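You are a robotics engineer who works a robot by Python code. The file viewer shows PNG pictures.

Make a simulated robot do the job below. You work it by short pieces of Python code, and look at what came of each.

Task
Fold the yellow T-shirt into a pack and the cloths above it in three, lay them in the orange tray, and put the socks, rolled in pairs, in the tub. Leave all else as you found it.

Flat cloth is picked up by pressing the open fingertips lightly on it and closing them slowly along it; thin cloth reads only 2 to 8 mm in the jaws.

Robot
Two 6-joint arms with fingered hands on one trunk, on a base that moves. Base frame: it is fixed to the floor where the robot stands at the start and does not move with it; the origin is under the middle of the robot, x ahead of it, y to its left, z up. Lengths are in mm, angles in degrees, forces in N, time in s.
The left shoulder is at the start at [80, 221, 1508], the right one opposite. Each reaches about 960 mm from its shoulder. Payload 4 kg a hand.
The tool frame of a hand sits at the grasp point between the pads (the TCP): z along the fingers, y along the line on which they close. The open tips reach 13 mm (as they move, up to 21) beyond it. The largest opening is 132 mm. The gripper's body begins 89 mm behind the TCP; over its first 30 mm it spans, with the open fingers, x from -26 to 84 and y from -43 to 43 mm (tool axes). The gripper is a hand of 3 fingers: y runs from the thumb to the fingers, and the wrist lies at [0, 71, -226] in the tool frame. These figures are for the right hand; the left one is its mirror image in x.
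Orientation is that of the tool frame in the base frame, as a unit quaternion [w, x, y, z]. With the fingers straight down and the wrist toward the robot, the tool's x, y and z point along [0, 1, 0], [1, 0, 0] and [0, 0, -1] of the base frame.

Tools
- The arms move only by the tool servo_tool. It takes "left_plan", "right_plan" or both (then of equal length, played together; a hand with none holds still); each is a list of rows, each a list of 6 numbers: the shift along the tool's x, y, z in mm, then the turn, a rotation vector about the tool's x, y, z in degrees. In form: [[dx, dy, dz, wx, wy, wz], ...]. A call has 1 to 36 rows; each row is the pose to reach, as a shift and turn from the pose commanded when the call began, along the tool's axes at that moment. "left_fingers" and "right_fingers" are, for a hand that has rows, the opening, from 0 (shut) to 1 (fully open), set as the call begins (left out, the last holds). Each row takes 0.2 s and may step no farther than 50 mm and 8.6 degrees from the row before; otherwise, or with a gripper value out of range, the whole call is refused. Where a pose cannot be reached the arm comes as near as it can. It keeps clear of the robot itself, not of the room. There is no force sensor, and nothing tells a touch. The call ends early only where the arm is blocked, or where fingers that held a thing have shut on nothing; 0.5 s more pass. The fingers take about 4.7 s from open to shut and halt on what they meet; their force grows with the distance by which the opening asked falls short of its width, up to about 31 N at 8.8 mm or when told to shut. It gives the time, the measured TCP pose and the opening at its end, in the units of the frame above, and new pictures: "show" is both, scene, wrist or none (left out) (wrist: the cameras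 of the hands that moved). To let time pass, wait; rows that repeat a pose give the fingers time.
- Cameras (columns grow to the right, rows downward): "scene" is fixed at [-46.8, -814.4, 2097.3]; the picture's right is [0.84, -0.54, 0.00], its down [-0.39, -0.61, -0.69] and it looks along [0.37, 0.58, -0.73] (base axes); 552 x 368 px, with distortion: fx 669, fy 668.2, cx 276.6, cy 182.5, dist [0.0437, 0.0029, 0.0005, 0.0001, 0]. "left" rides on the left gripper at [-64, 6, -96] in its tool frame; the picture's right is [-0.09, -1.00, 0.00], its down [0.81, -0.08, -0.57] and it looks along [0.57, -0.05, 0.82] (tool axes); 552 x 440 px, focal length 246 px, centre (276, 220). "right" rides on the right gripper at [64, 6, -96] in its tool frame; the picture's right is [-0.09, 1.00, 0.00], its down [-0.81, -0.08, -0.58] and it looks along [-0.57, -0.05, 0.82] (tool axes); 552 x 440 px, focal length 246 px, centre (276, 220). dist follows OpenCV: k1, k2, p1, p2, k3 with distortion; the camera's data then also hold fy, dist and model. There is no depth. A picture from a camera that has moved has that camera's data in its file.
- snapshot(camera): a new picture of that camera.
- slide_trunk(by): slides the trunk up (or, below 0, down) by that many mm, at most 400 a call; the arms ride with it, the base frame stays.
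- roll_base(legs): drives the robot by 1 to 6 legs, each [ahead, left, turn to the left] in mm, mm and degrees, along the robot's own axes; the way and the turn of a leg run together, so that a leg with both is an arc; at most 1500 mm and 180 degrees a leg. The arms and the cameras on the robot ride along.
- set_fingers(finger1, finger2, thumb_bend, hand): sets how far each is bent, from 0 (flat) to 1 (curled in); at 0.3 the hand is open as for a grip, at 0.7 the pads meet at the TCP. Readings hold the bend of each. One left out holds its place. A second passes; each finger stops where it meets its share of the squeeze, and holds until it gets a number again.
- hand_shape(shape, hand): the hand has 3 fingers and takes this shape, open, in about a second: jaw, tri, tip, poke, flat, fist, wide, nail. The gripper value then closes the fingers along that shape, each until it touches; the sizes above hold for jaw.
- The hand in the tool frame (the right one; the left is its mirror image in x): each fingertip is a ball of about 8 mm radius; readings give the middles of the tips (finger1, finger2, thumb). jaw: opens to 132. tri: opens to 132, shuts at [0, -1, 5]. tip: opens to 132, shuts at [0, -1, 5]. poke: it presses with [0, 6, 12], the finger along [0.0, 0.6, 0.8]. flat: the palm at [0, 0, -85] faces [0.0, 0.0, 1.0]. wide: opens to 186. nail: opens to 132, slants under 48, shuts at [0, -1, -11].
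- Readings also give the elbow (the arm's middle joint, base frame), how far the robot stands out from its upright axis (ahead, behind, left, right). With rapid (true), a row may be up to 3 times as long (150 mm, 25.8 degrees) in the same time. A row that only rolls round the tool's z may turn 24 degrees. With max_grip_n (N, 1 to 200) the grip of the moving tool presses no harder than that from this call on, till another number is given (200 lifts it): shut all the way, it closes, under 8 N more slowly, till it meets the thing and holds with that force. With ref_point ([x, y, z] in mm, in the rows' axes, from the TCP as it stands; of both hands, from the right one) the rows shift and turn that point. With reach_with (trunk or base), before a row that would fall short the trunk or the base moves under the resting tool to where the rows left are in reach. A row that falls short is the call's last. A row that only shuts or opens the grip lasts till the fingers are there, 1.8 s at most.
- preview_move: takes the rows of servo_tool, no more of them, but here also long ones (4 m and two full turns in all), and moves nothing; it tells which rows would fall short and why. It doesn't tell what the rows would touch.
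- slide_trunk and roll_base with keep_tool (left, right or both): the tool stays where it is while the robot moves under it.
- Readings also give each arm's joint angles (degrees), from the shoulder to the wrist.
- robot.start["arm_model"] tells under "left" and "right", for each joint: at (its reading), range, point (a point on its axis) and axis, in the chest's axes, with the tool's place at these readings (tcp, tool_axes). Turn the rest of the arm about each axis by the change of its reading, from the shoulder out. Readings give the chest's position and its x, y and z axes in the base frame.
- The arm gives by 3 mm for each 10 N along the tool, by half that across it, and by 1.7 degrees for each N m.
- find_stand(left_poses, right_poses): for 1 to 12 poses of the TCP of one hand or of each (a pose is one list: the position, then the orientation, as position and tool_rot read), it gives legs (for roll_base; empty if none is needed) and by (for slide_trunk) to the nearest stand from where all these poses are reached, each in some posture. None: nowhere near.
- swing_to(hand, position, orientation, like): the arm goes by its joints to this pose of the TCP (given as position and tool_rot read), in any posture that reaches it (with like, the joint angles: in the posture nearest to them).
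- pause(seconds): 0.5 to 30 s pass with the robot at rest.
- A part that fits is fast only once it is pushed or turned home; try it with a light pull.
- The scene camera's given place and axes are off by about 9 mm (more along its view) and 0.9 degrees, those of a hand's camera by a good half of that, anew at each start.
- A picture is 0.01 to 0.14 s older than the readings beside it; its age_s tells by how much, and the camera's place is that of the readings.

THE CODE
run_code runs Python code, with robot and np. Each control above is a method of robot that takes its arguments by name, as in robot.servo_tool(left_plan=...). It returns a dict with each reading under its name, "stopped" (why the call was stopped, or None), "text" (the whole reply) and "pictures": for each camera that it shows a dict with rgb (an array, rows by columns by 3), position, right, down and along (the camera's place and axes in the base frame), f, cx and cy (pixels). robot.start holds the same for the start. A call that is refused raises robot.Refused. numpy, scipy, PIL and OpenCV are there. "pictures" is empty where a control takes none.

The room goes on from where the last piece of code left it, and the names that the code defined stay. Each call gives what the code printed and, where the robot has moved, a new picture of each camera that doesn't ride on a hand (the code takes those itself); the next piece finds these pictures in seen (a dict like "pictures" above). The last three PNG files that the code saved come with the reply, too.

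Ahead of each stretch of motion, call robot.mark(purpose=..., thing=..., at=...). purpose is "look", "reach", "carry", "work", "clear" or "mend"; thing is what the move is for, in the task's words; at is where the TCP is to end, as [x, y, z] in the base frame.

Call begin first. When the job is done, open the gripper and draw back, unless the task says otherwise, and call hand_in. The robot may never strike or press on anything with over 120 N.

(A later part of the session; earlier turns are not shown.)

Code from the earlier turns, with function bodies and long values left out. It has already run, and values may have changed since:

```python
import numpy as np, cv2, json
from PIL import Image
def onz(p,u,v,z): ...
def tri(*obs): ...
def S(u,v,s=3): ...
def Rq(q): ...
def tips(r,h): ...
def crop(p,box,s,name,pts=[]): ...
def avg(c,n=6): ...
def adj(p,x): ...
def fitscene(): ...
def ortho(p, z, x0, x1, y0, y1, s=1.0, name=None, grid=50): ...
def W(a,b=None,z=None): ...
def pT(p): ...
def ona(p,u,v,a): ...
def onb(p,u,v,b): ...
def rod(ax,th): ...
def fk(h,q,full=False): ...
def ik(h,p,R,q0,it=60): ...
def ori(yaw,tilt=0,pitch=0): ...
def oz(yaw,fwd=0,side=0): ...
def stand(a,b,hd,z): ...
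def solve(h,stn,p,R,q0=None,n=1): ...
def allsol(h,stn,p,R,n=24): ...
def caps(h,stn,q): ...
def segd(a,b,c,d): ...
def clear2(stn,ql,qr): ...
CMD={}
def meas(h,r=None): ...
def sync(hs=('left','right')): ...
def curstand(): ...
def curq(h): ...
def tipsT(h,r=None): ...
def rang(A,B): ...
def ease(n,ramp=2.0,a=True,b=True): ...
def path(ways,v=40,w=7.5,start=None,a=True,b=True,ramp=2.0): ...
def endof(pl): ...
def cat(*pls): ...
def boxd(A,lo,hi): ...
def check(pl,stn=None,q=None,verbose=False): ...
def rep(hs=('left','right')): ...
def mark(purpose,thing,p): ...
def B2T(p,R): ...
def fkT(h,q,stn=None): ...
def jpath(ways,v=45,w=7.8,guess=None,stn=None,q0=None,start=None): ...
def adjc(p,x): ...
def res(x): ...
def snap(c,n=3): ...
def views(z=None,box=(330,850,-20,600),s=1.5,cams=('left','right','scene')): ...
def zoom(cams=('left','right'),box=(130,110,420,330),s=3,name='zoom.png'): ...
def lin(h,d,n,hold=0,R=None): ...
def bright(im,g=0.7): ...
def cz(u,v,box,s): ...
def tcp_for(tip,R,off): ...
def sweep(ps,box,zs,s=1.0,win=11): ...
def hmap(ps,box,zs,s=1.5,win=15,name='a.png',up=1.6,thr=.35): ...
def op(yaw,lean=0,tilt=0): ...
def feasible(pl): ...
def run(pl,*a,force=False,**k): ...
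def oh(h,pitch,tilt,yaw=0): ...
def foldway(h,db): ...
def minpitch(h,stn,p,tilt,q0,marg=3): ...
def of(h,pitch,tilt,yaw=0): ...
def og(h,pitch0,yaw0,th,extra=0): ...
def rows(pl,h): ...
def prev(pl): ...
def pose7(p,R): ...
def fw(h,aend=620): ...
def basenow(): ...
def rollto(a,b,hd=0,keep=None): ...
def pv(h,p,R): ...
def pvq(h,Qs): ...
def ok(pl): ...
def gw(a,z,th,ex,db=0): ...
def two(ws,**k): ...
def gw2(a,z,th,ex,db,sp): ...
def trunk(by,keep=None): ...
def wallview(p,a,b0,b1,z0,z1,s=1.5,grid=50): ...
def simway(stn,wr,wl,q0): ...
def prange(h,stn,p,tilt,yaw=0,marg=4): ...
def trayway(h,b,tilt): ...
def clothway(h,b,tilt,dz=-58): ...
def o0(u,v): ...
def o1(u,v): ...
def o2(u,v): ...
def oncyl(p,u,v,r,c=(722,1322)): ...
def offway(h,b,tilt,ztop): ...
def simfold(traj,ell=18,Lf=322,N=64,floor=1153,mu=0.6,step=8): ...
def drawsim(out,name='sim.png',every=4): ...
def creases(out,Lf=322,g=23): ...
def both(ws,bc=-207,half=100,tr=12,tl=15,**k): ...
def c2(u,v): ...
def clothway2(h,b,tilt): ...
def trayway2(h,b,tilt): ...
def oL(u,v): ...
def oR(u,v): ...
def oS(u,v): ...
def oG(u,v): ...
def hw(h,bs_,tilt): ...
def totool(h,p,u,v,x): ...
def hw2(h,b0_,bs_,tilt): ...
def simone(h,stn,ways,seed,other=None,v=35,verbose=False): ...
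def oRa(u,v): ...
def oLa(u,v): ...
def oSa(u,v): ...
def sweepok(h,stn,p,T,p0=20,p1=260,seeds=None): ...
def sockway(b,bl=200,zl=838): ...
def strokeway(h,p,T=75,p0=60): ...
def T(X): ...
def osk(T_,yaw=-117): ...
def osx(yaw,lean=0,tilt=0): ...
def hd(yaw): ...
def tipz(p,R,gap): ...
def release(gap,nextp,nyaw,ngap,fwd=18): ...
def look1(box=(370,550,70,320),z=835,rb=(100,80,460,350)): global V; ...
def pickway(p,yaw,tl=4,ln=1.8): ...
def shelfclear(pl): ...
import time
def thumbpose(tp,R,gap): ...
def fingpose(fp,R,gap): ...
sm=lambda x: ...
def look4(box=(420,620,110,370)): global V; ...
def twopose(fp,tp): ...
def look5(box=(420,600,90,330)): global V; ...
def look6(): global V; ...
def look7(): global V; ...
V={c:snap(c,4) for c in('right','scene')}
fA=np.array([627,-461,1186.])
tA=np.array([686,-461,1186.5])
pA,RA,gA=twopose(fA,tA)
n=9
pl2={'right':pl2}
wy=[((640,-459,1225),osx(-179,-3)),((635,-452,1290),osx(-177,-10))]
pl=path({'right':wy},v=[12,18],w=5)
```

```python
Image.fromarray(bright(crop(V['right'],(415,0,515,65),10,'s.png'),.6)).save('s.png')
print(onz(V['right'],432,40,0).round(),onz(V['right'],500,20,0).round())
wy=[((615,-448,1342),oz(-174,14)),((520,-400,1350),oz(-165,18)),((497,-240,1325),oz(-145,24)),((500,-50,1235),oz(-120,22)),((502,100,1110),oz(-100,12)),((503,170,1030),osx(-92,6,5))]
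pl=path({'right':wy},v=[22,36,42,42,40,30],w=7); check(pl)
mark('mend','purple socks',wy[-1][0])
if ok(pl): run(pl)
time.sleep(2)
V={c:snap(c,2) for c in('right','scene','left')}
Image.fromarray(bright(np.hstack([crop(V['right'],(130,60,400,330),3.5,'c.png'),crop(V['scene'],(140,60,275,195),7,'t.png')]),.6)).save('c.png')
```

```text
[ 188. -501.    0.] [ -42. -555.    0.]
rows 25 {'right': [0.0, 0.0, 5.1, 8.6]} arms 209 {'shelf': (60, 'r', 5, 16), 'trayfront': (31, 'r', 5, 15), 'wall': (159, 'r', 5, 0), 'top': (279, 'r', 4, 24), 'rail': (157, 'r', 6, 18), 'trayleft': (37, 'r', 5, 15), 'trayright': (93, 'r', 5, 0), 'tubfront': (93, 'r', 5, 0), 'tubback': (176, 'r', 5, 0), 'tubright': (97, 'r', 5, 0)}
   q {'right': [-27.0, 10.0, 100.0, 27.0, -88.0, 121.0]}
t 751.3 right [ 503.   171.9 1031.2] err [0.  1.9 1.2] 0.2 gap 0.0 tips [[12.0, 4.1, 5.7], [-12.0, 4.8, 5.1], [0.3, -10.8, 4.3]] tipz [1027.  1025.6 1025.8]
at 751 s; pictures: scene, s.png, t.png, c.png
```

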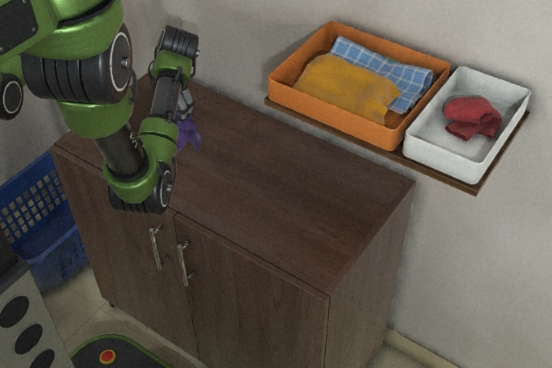

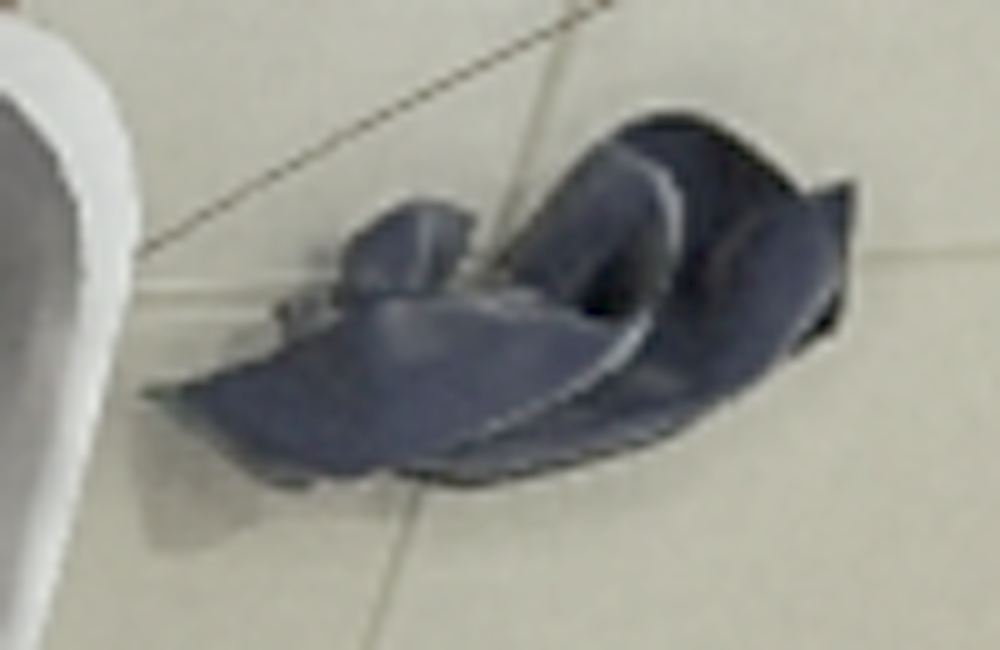

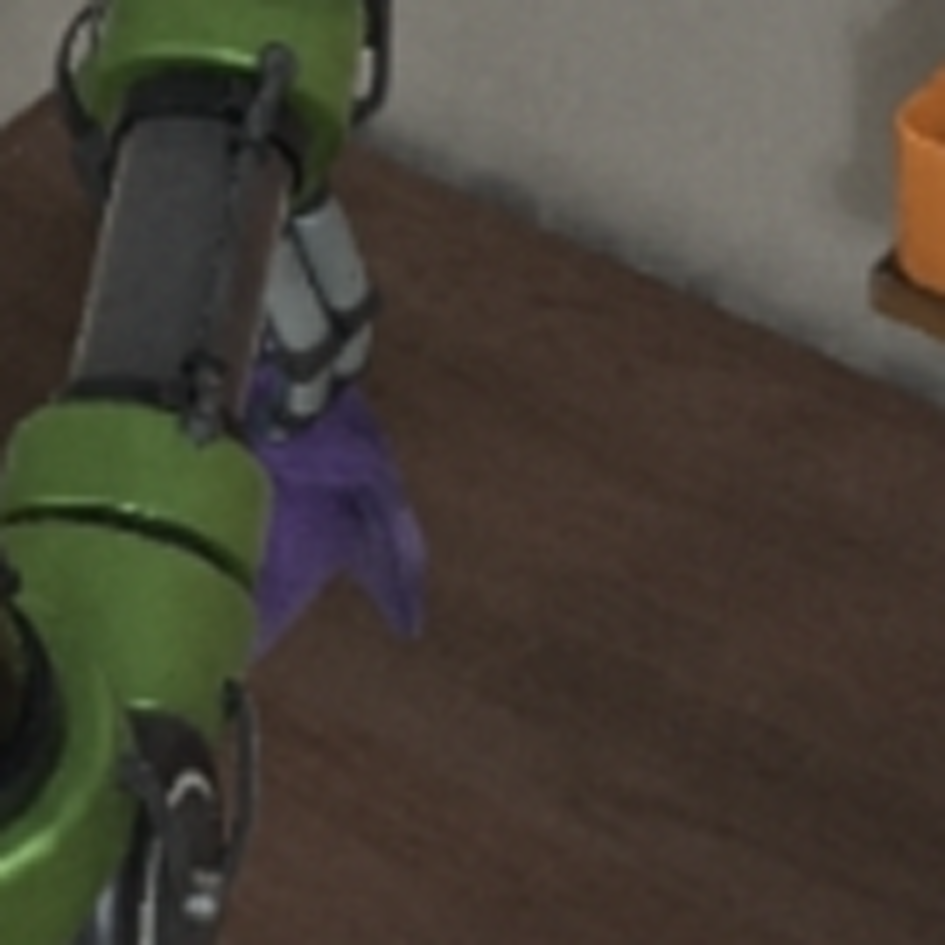

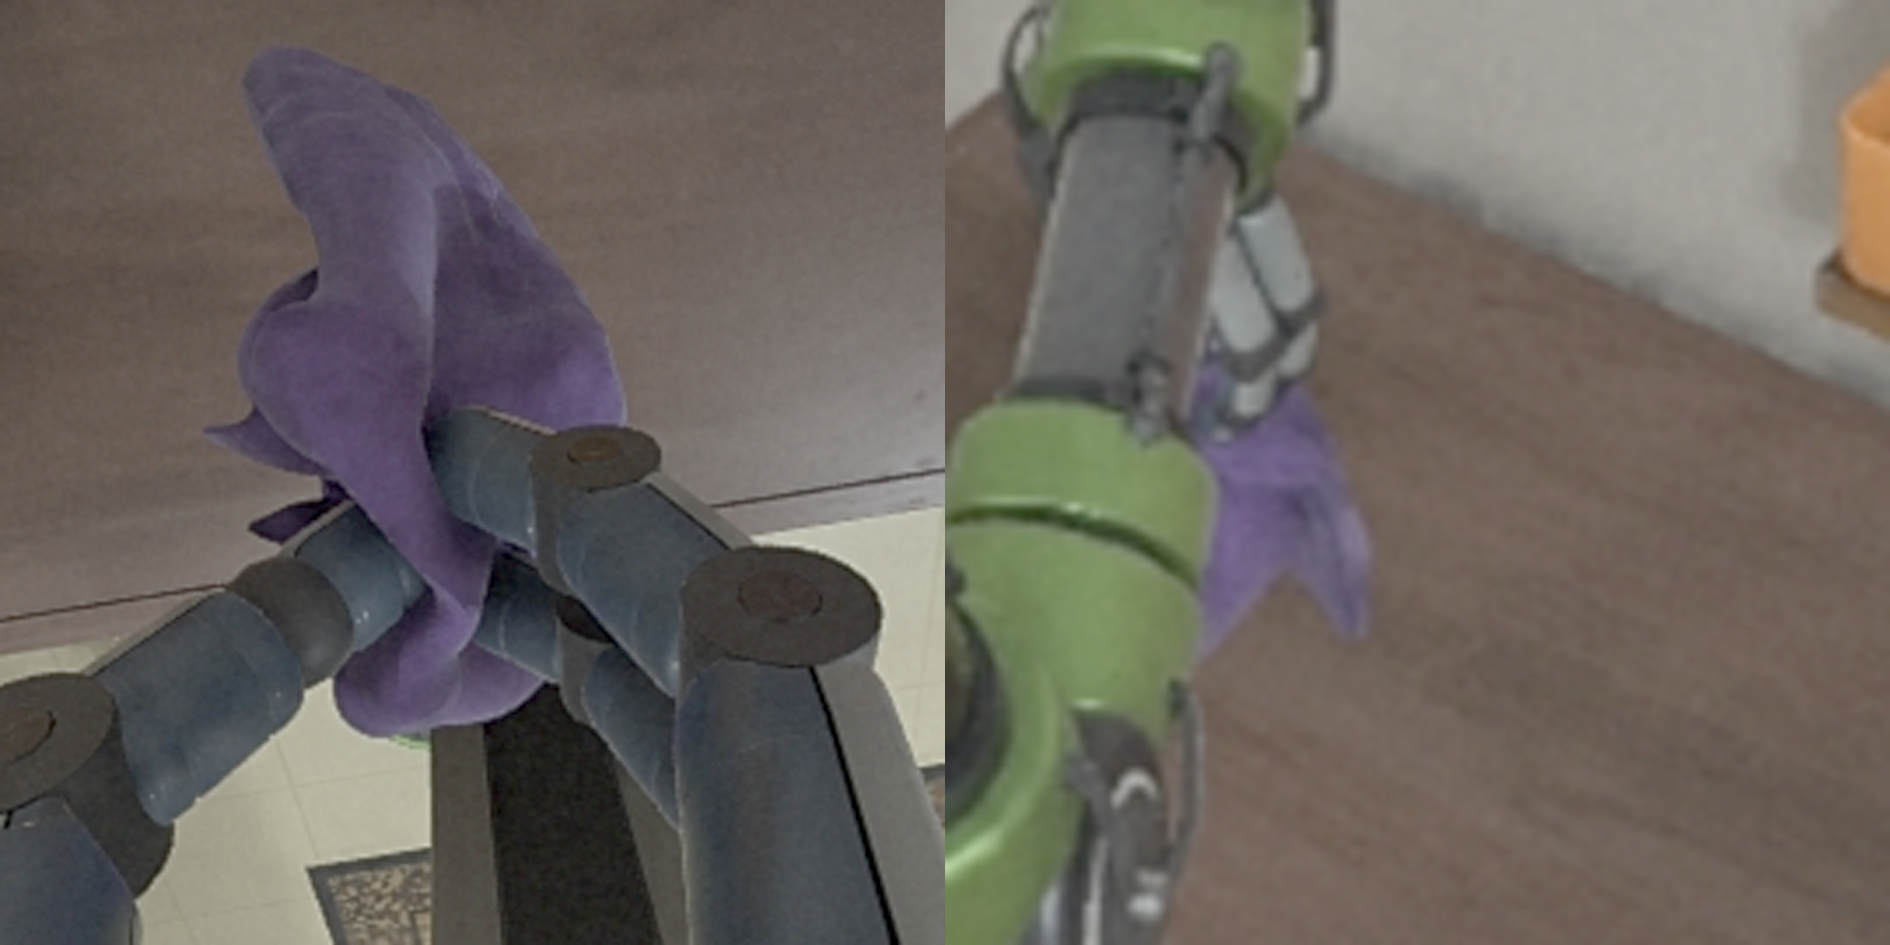

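```python
wy=[((501,150,945),osx(-90,16,2)),((500,168,895),osx(-90,24,0)),((500,198,856),osx(-90,14,0))]
pl=path({'right':wy},v=[24,16,12],w=6); check(pl)
mark('mend','purple socks',wy[-1][0])
if ok(pl): run(pl)
run({'right':lin('right',[0,0,1],1,0)},fr=30/132)
look5(box=(400,620,70,310))
```

```text
rows 13 {'right': [0.0, 0.0, 27.1, 5.5]} arms 173 {'shelf': (122, 'r', 3, 2), 'trayfront': (120, 'r', 3, 1), 'wall': (240, 'r', 6, 6), 'top': (103, 'r', 4, 12), 'rail': (172, 'r', 3, 0), 'trayleft': (122, 'r', 3, 1), 'trayright': (407, 'r', 1, 0), 'tubfront': (420, 'r', 1, 1), 'tubback': (527, 'r', 3, 1), 'tubright': (554, 'r', 1, 0)}
   q {'right': [-32.0, 19.0, 59.0, 24.0, -65.0, 114.0]}
t 754.4 right [500.5 198.3 857.1] err [0.5 0.3 1.1] 0.2 gap 0.0 tips [[12.0, 4.1, 5.7], [-12.0, 4.8, 5.1], [0.3, -10.8, 4.3]] tipz [852.6 853.3 850.3]
t 755.3 right [500.7 198.8 858. ] err [0.7 0.8 1. ] 0.1 gap 32.6 tips [[12.8, 23.8, 5.5], [-11.7, 23.5, 5.4], [-0.2, -25.0, 3.6]] tipz [858.5 858.5 848.4]
at 755 s; pictures: scene, c.png, s.png, top.png
```

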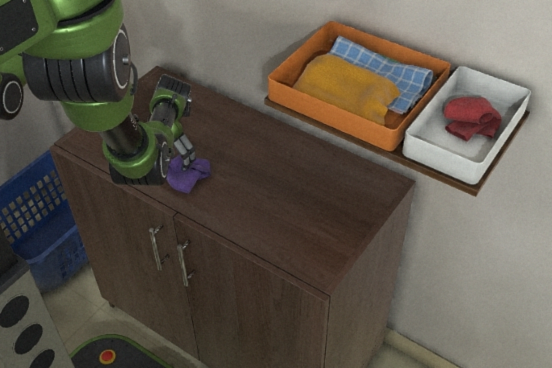

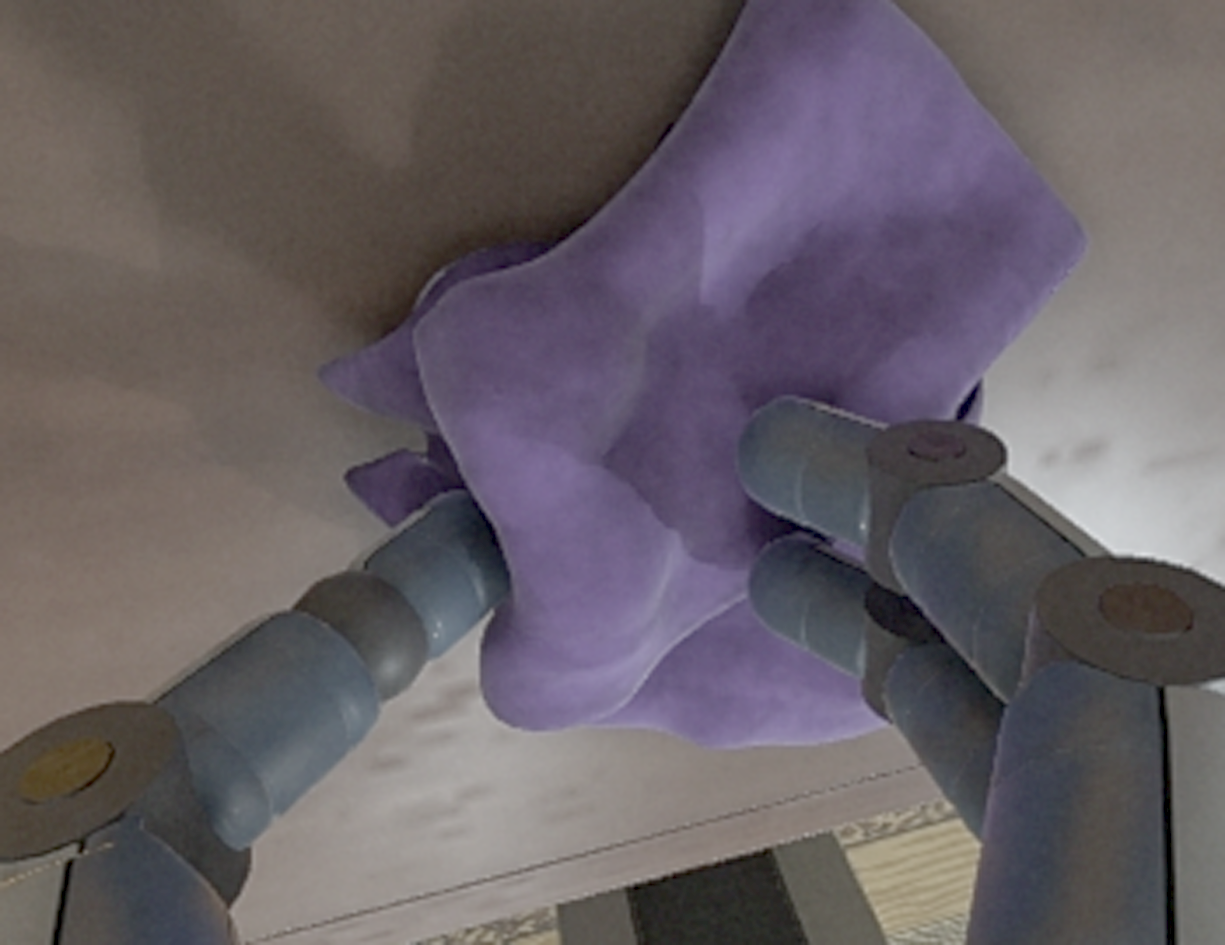

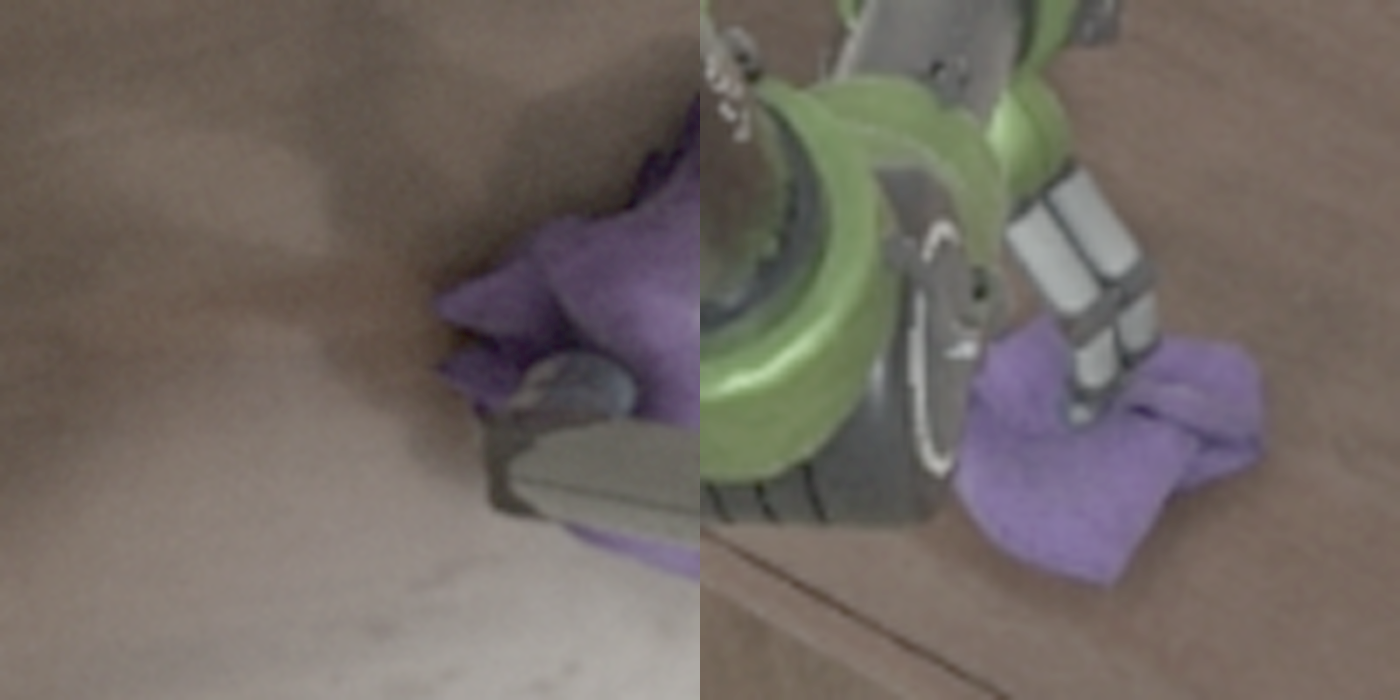

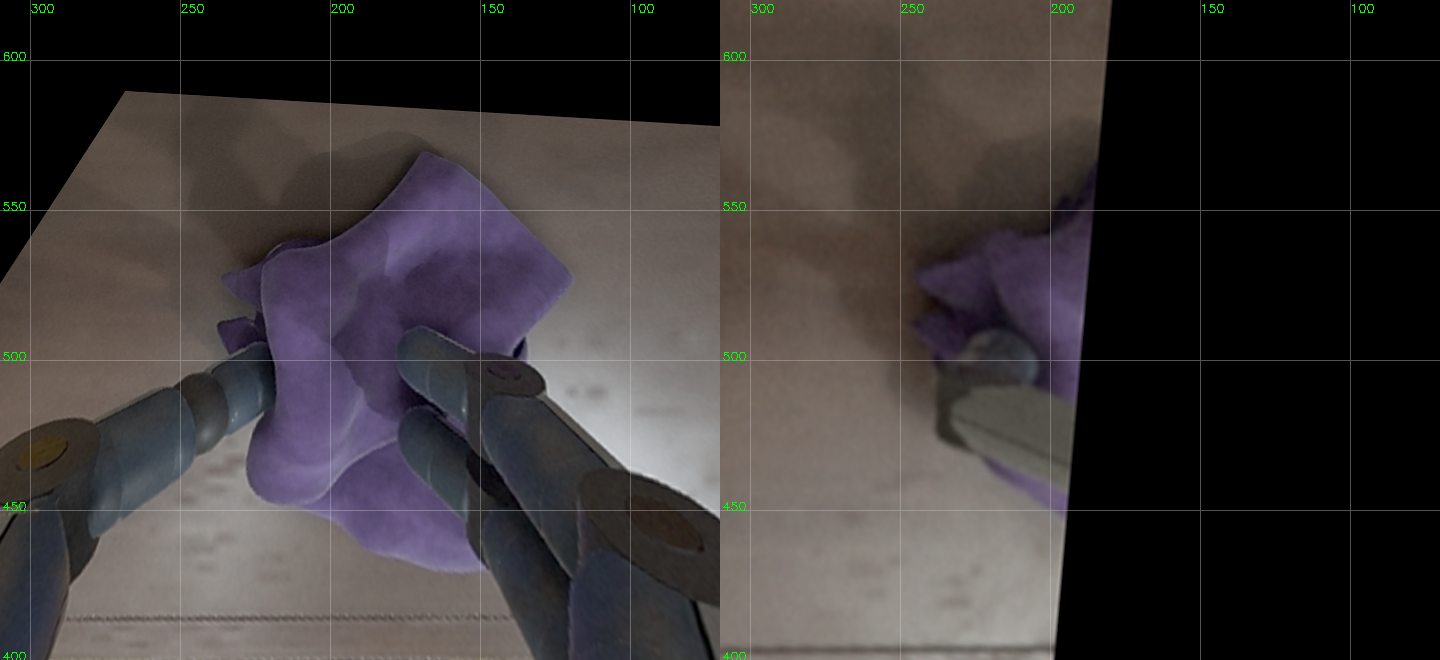

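```python
mark('mend','purple socks',(505,270,1110))
run({'right':lin('right',[0,-3,2],1,0)},fr=0,max_grip_n=200)
wy=[((501,200,900),osx(-90,8,2)),((503,225,1010),osx(-88,4,8)),((505,255,1110),osx(-85,2,12))]
pl=path({'right':wy},v=[14,30,28],w=6); check(pl)
if ok(pl): run(pl)
time.sleep(2.5)
def look8():
    global V
    V={c:snap(c,2) for c in('right','scene','left')}
    Image.fromarray(bright(np.hstack([crop(V['right'],(130,40,400,310),3.5,'c.png'),crop(V['scene'],(110,40,245,175),7,'c.png')]),.6)).save('c.png')
    Image.fromarray(bright(crop(V['left'],(392,130,552,310),4,'s.png'),.55)).save('s.png')
look8()
```

```text
t 756.3 right [500.4 195.9 859.7] err [0.4 0.9 0.7] 0.1 gap 16.3 tips [[11.7, 7.6, 1.9], [-12.1, 9.5, 1.8], [0.4, -5.6, -2.0]] tipz [859.7 860.3 860.3]
rows 12 {'right': [0.0, 0.0, 24.8, 5.9]} arms 147 {'shelf': (143, 'r', 3, 3), 'trayfront': (153, 'r', 3, 3), 'wall': (240, 'r', 6, 0), 'top': (109, 'r', 4, 0), 'rail': (160, 'r', 6, 11), 'trayleft': (155, 'r', 3, 4), 'trayright': (419, 'r', 1, 3), 'tubfront': (432, 'r', 1, 3), 'tubback': (554, 'r', 3, 3), 'tubright': (566, 'r', 1, 3)}
   q {'right': [-35.0, 16.0, 104.0, 27.0, -90.0, 123.0]}
t 759.4 right [ 504.6  255.9 1110.7] err [-0.4  0.9  0.7] 0.2 gap 10.2 tips [[12.2, 8.4, 2.1], [-11.2, 9.2, 2.7], [-0.2, -5.9, -0.2]] tipz [1111.4 1106.1 1110.7]
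at 760 s; pictures: scene, c.png, s.png
```

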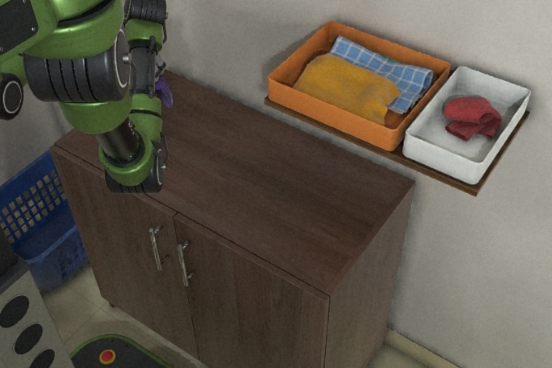

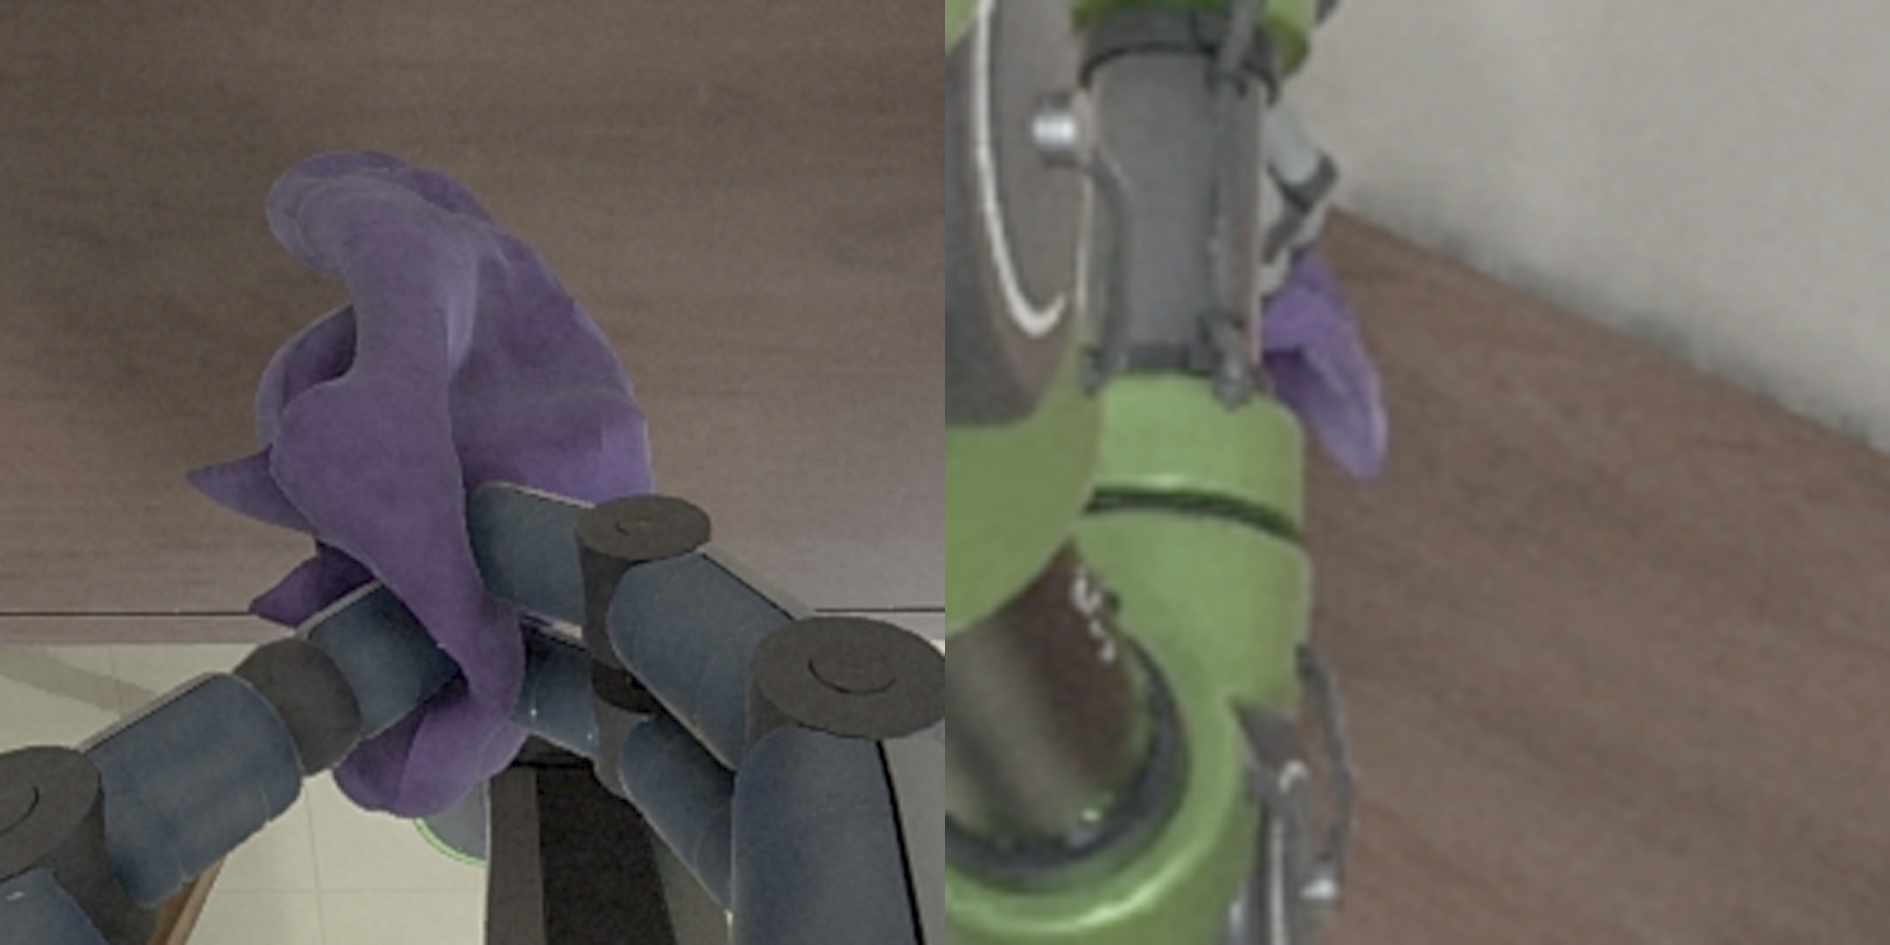

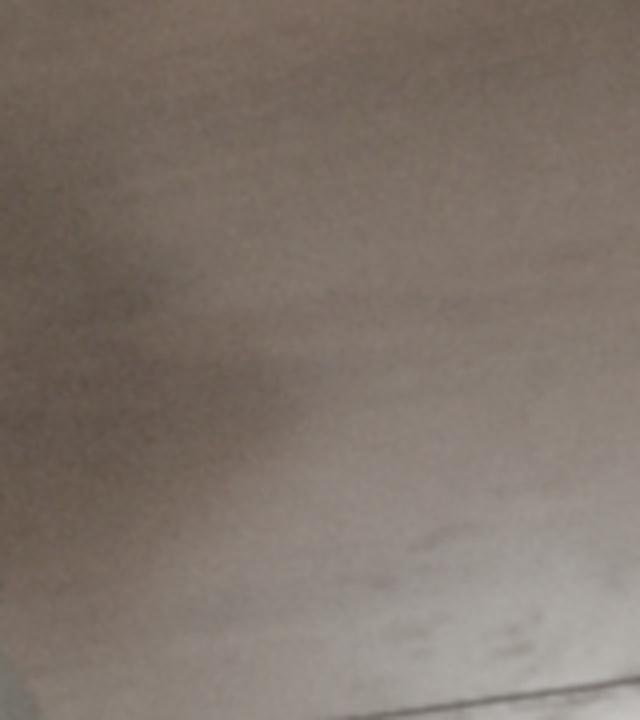

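```python
wy=[((503,190,1000),osx(-88,12,5)),((500,158,925),osx(-92,22,1)),((499,172,888),osx(-94,24,0)),((499,192,855),osx(-96,12,0))]
pl=path({'right':wy},v=[30,24,14,11],w=6); check(pl)
mark('mend','purple socks',wy[-1][0])
if ok(pl): run(pl)
run({'right':lin('right',[0,1,0],1,0)},fr=36/132)
look5(box=(400,620,70,310))
```

```text
rows 16 {'right': [0.0, 0.0, 25.0, 4.7]} arms 152 {'shelf': (154, 'r', 3, 6), 'trayfront': (159, 'r', 3, 5), 'wall': (239, 'r', 6, 13), 'top': (102, 'r', 4, 15), 'rail': (164, 'r', 6, 0), 'trayleft': (160, 'r', 3, 5), 'trayright': (422, 'r', 1, 15), 'tubfront': (435, 'r', 1, 15), 'tubback': (560, 'r', 3, 5), 'tubright': (569, 'r', 1, 15)}
   q {'right': [-31.0, 17.0, 61.0, 25.0, -63.0, 118.0]}
t 764.2 right [499.3 192.7 856.1] err [0.3 0.7 1.1] 0.3 gap 9.9 tips [[12.2, 8.4, 2.1], [-11.2, 9.2, 2.7], [-0.2, -5.9, -0.2]] tipz [855.8 855.4 855.1]
t 765.1 right [498.9 193.9 855.7] err [-0.1  0.9  0.7] 0.2 gap 37.1 tips [[12.2, 25.8, 5.5], [-12.7, 25.8, 5.0], [-0.4, -28.1, 3.4]] tipz [855.7 856.2 846.5]
at 765 s; pictures: scene, c.png, s.png, top.png
```

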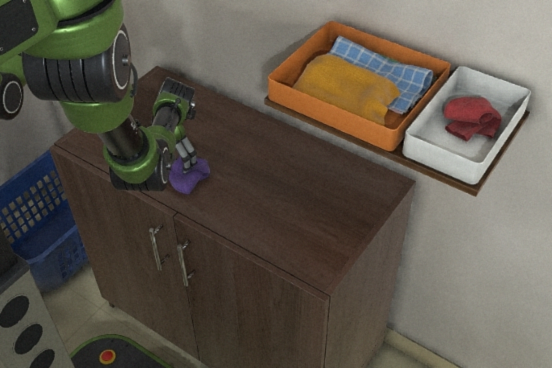

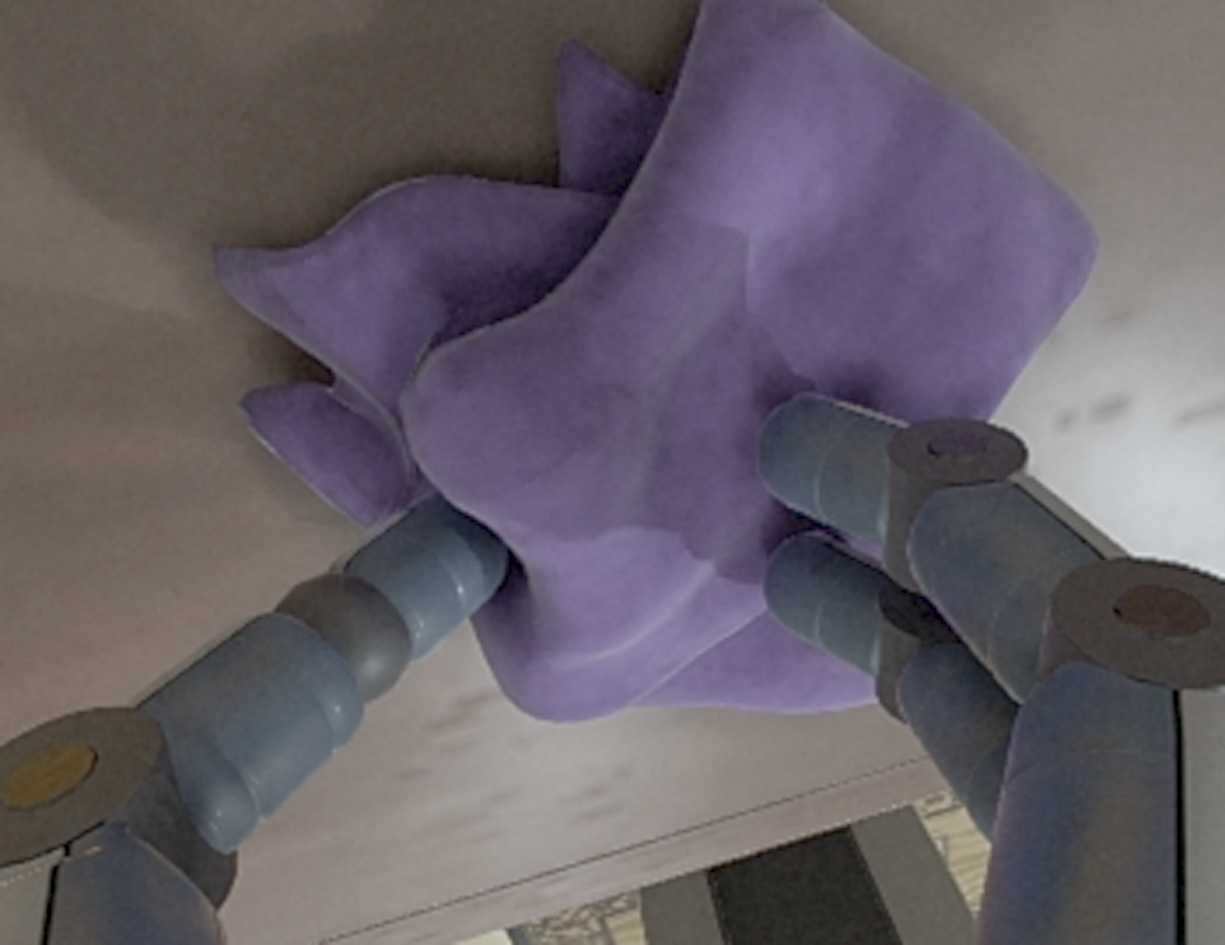

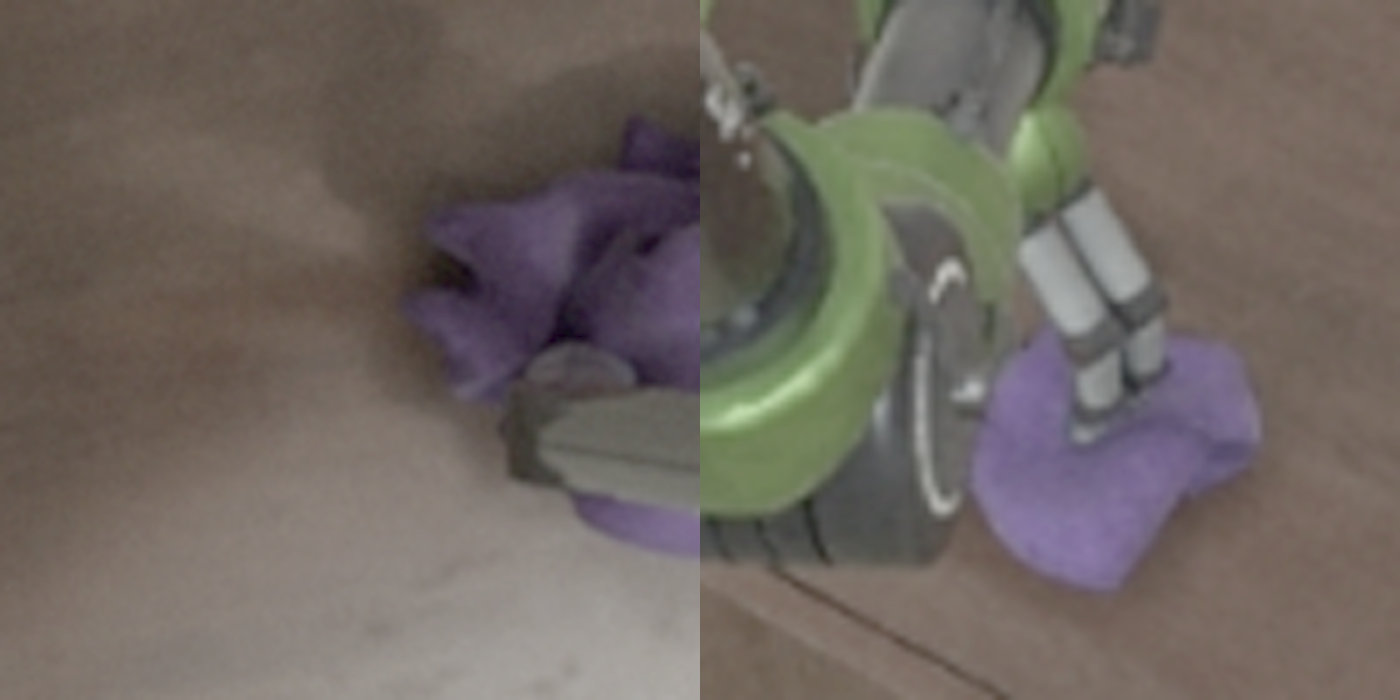

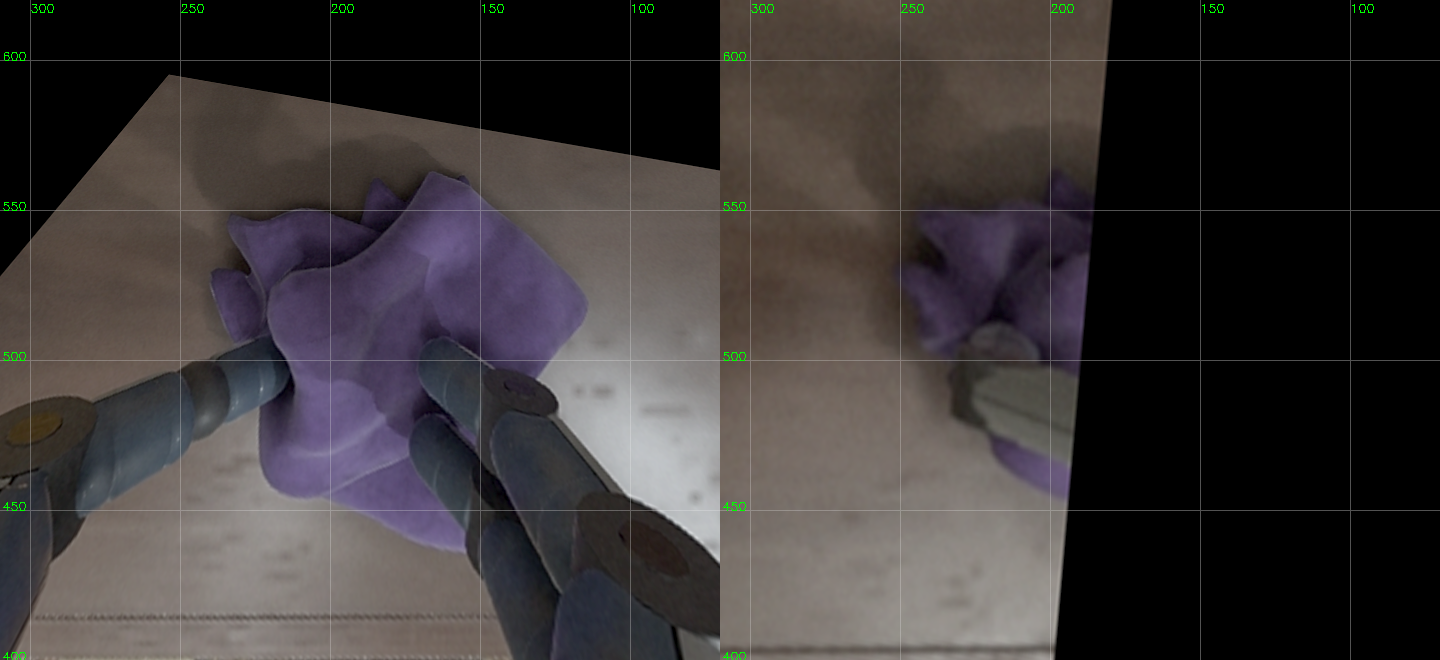

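```python
look5()
print(CMD['right'][0], tipz(*CMD['right'],37))
```

```text
[499. 193. 855.] [[508.1 164.9 855.6]
 [484.2 167.4 855.6]
 [501.7 218.4 845.5]]
at 765 s; pictures: c.png, s.png, top.png
```

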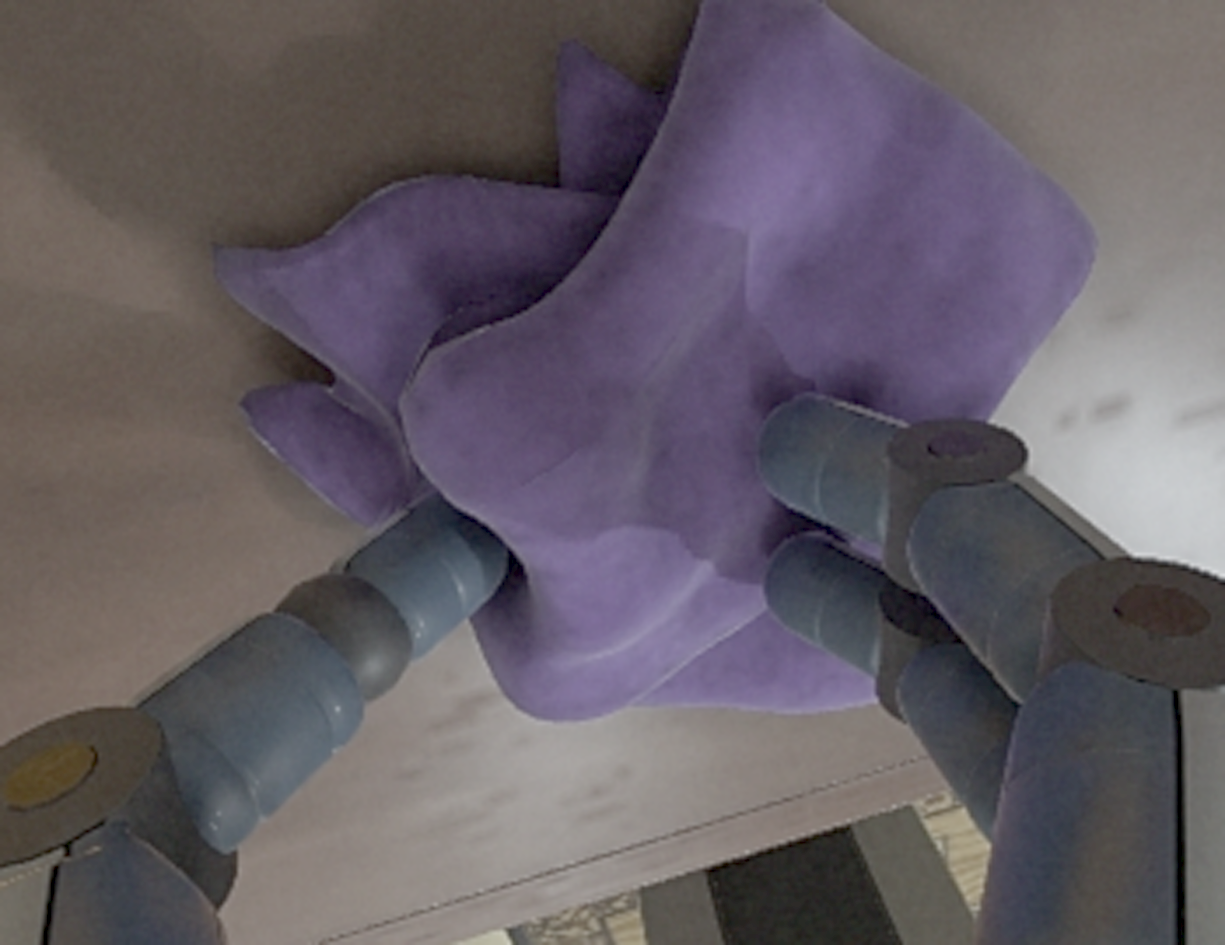

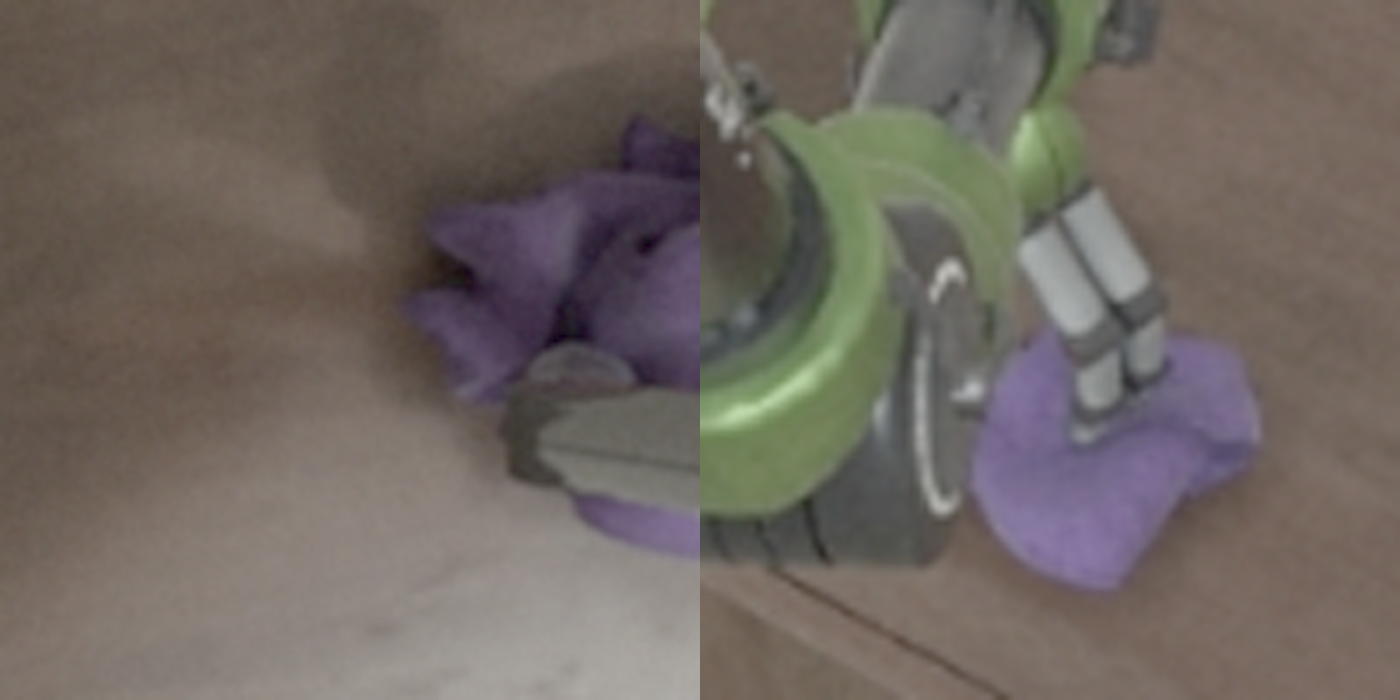

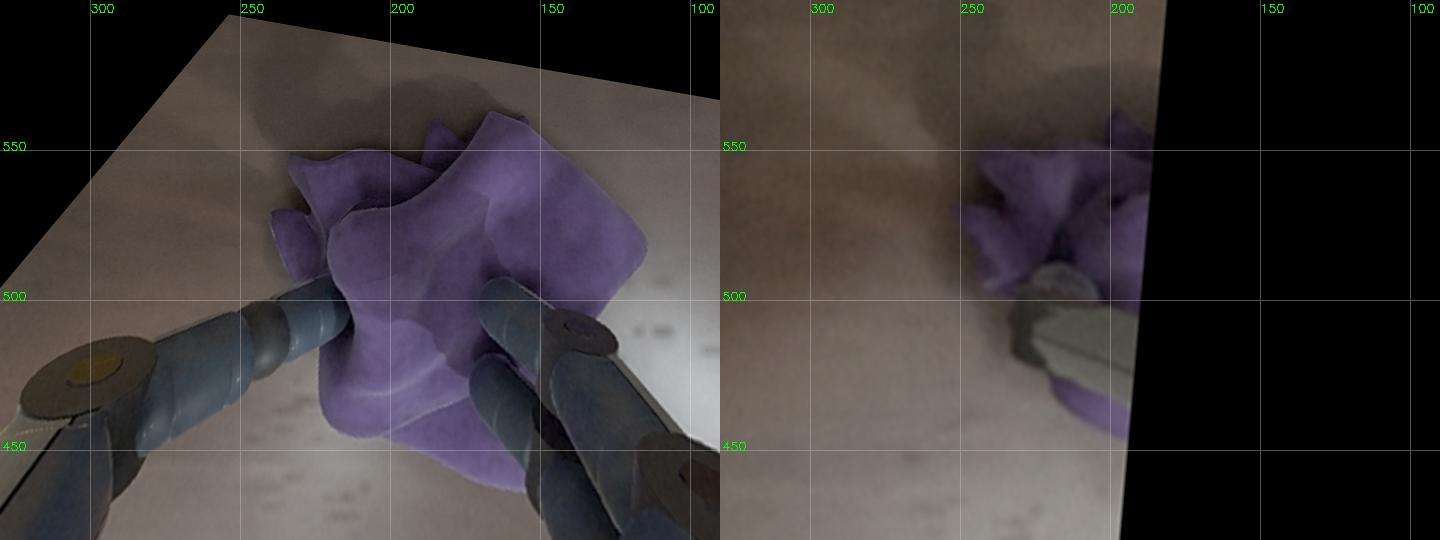

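```python
mark('mend','purple socks',(500,230,1110))
R0=CMD['right'][1]
r=run({'right':lin('right',[-4,0,0.5],3,4)},fr=0,max_grip_n=20)
print(r['text'][:300])
look5()
```

```text
t 767.4 right [495.4 193.9 856.4] err [0.4 0.9 0.9] 0.3 gap 0.0 tips [[12.0, 6.5, 7.0], [-12.2, 6.8, 7.2], [0.0, -10.9, 6.4]] tipz [850.9 850.8 847.9]
time: 767.4
left_position: [356.3, 678.9, 1053.8]
left_tool_rot: [0.225, -0.034, 0.97, 0.091]
left_finger_gap: 62.7
left_shape: fingers
left_bend: [0.01, 0.0, 1.0]
left_fingertips: [[-11.7, 103.4, -12.9], [12.0, 104.4, -13.2], [0.3, 27.2, -25.2]]
left_joint angles: [22.5, 12.7, 0.0, 96.9, 41.2, -109
at 768 s; pictures: scene, c.png, s.png, top.png
```

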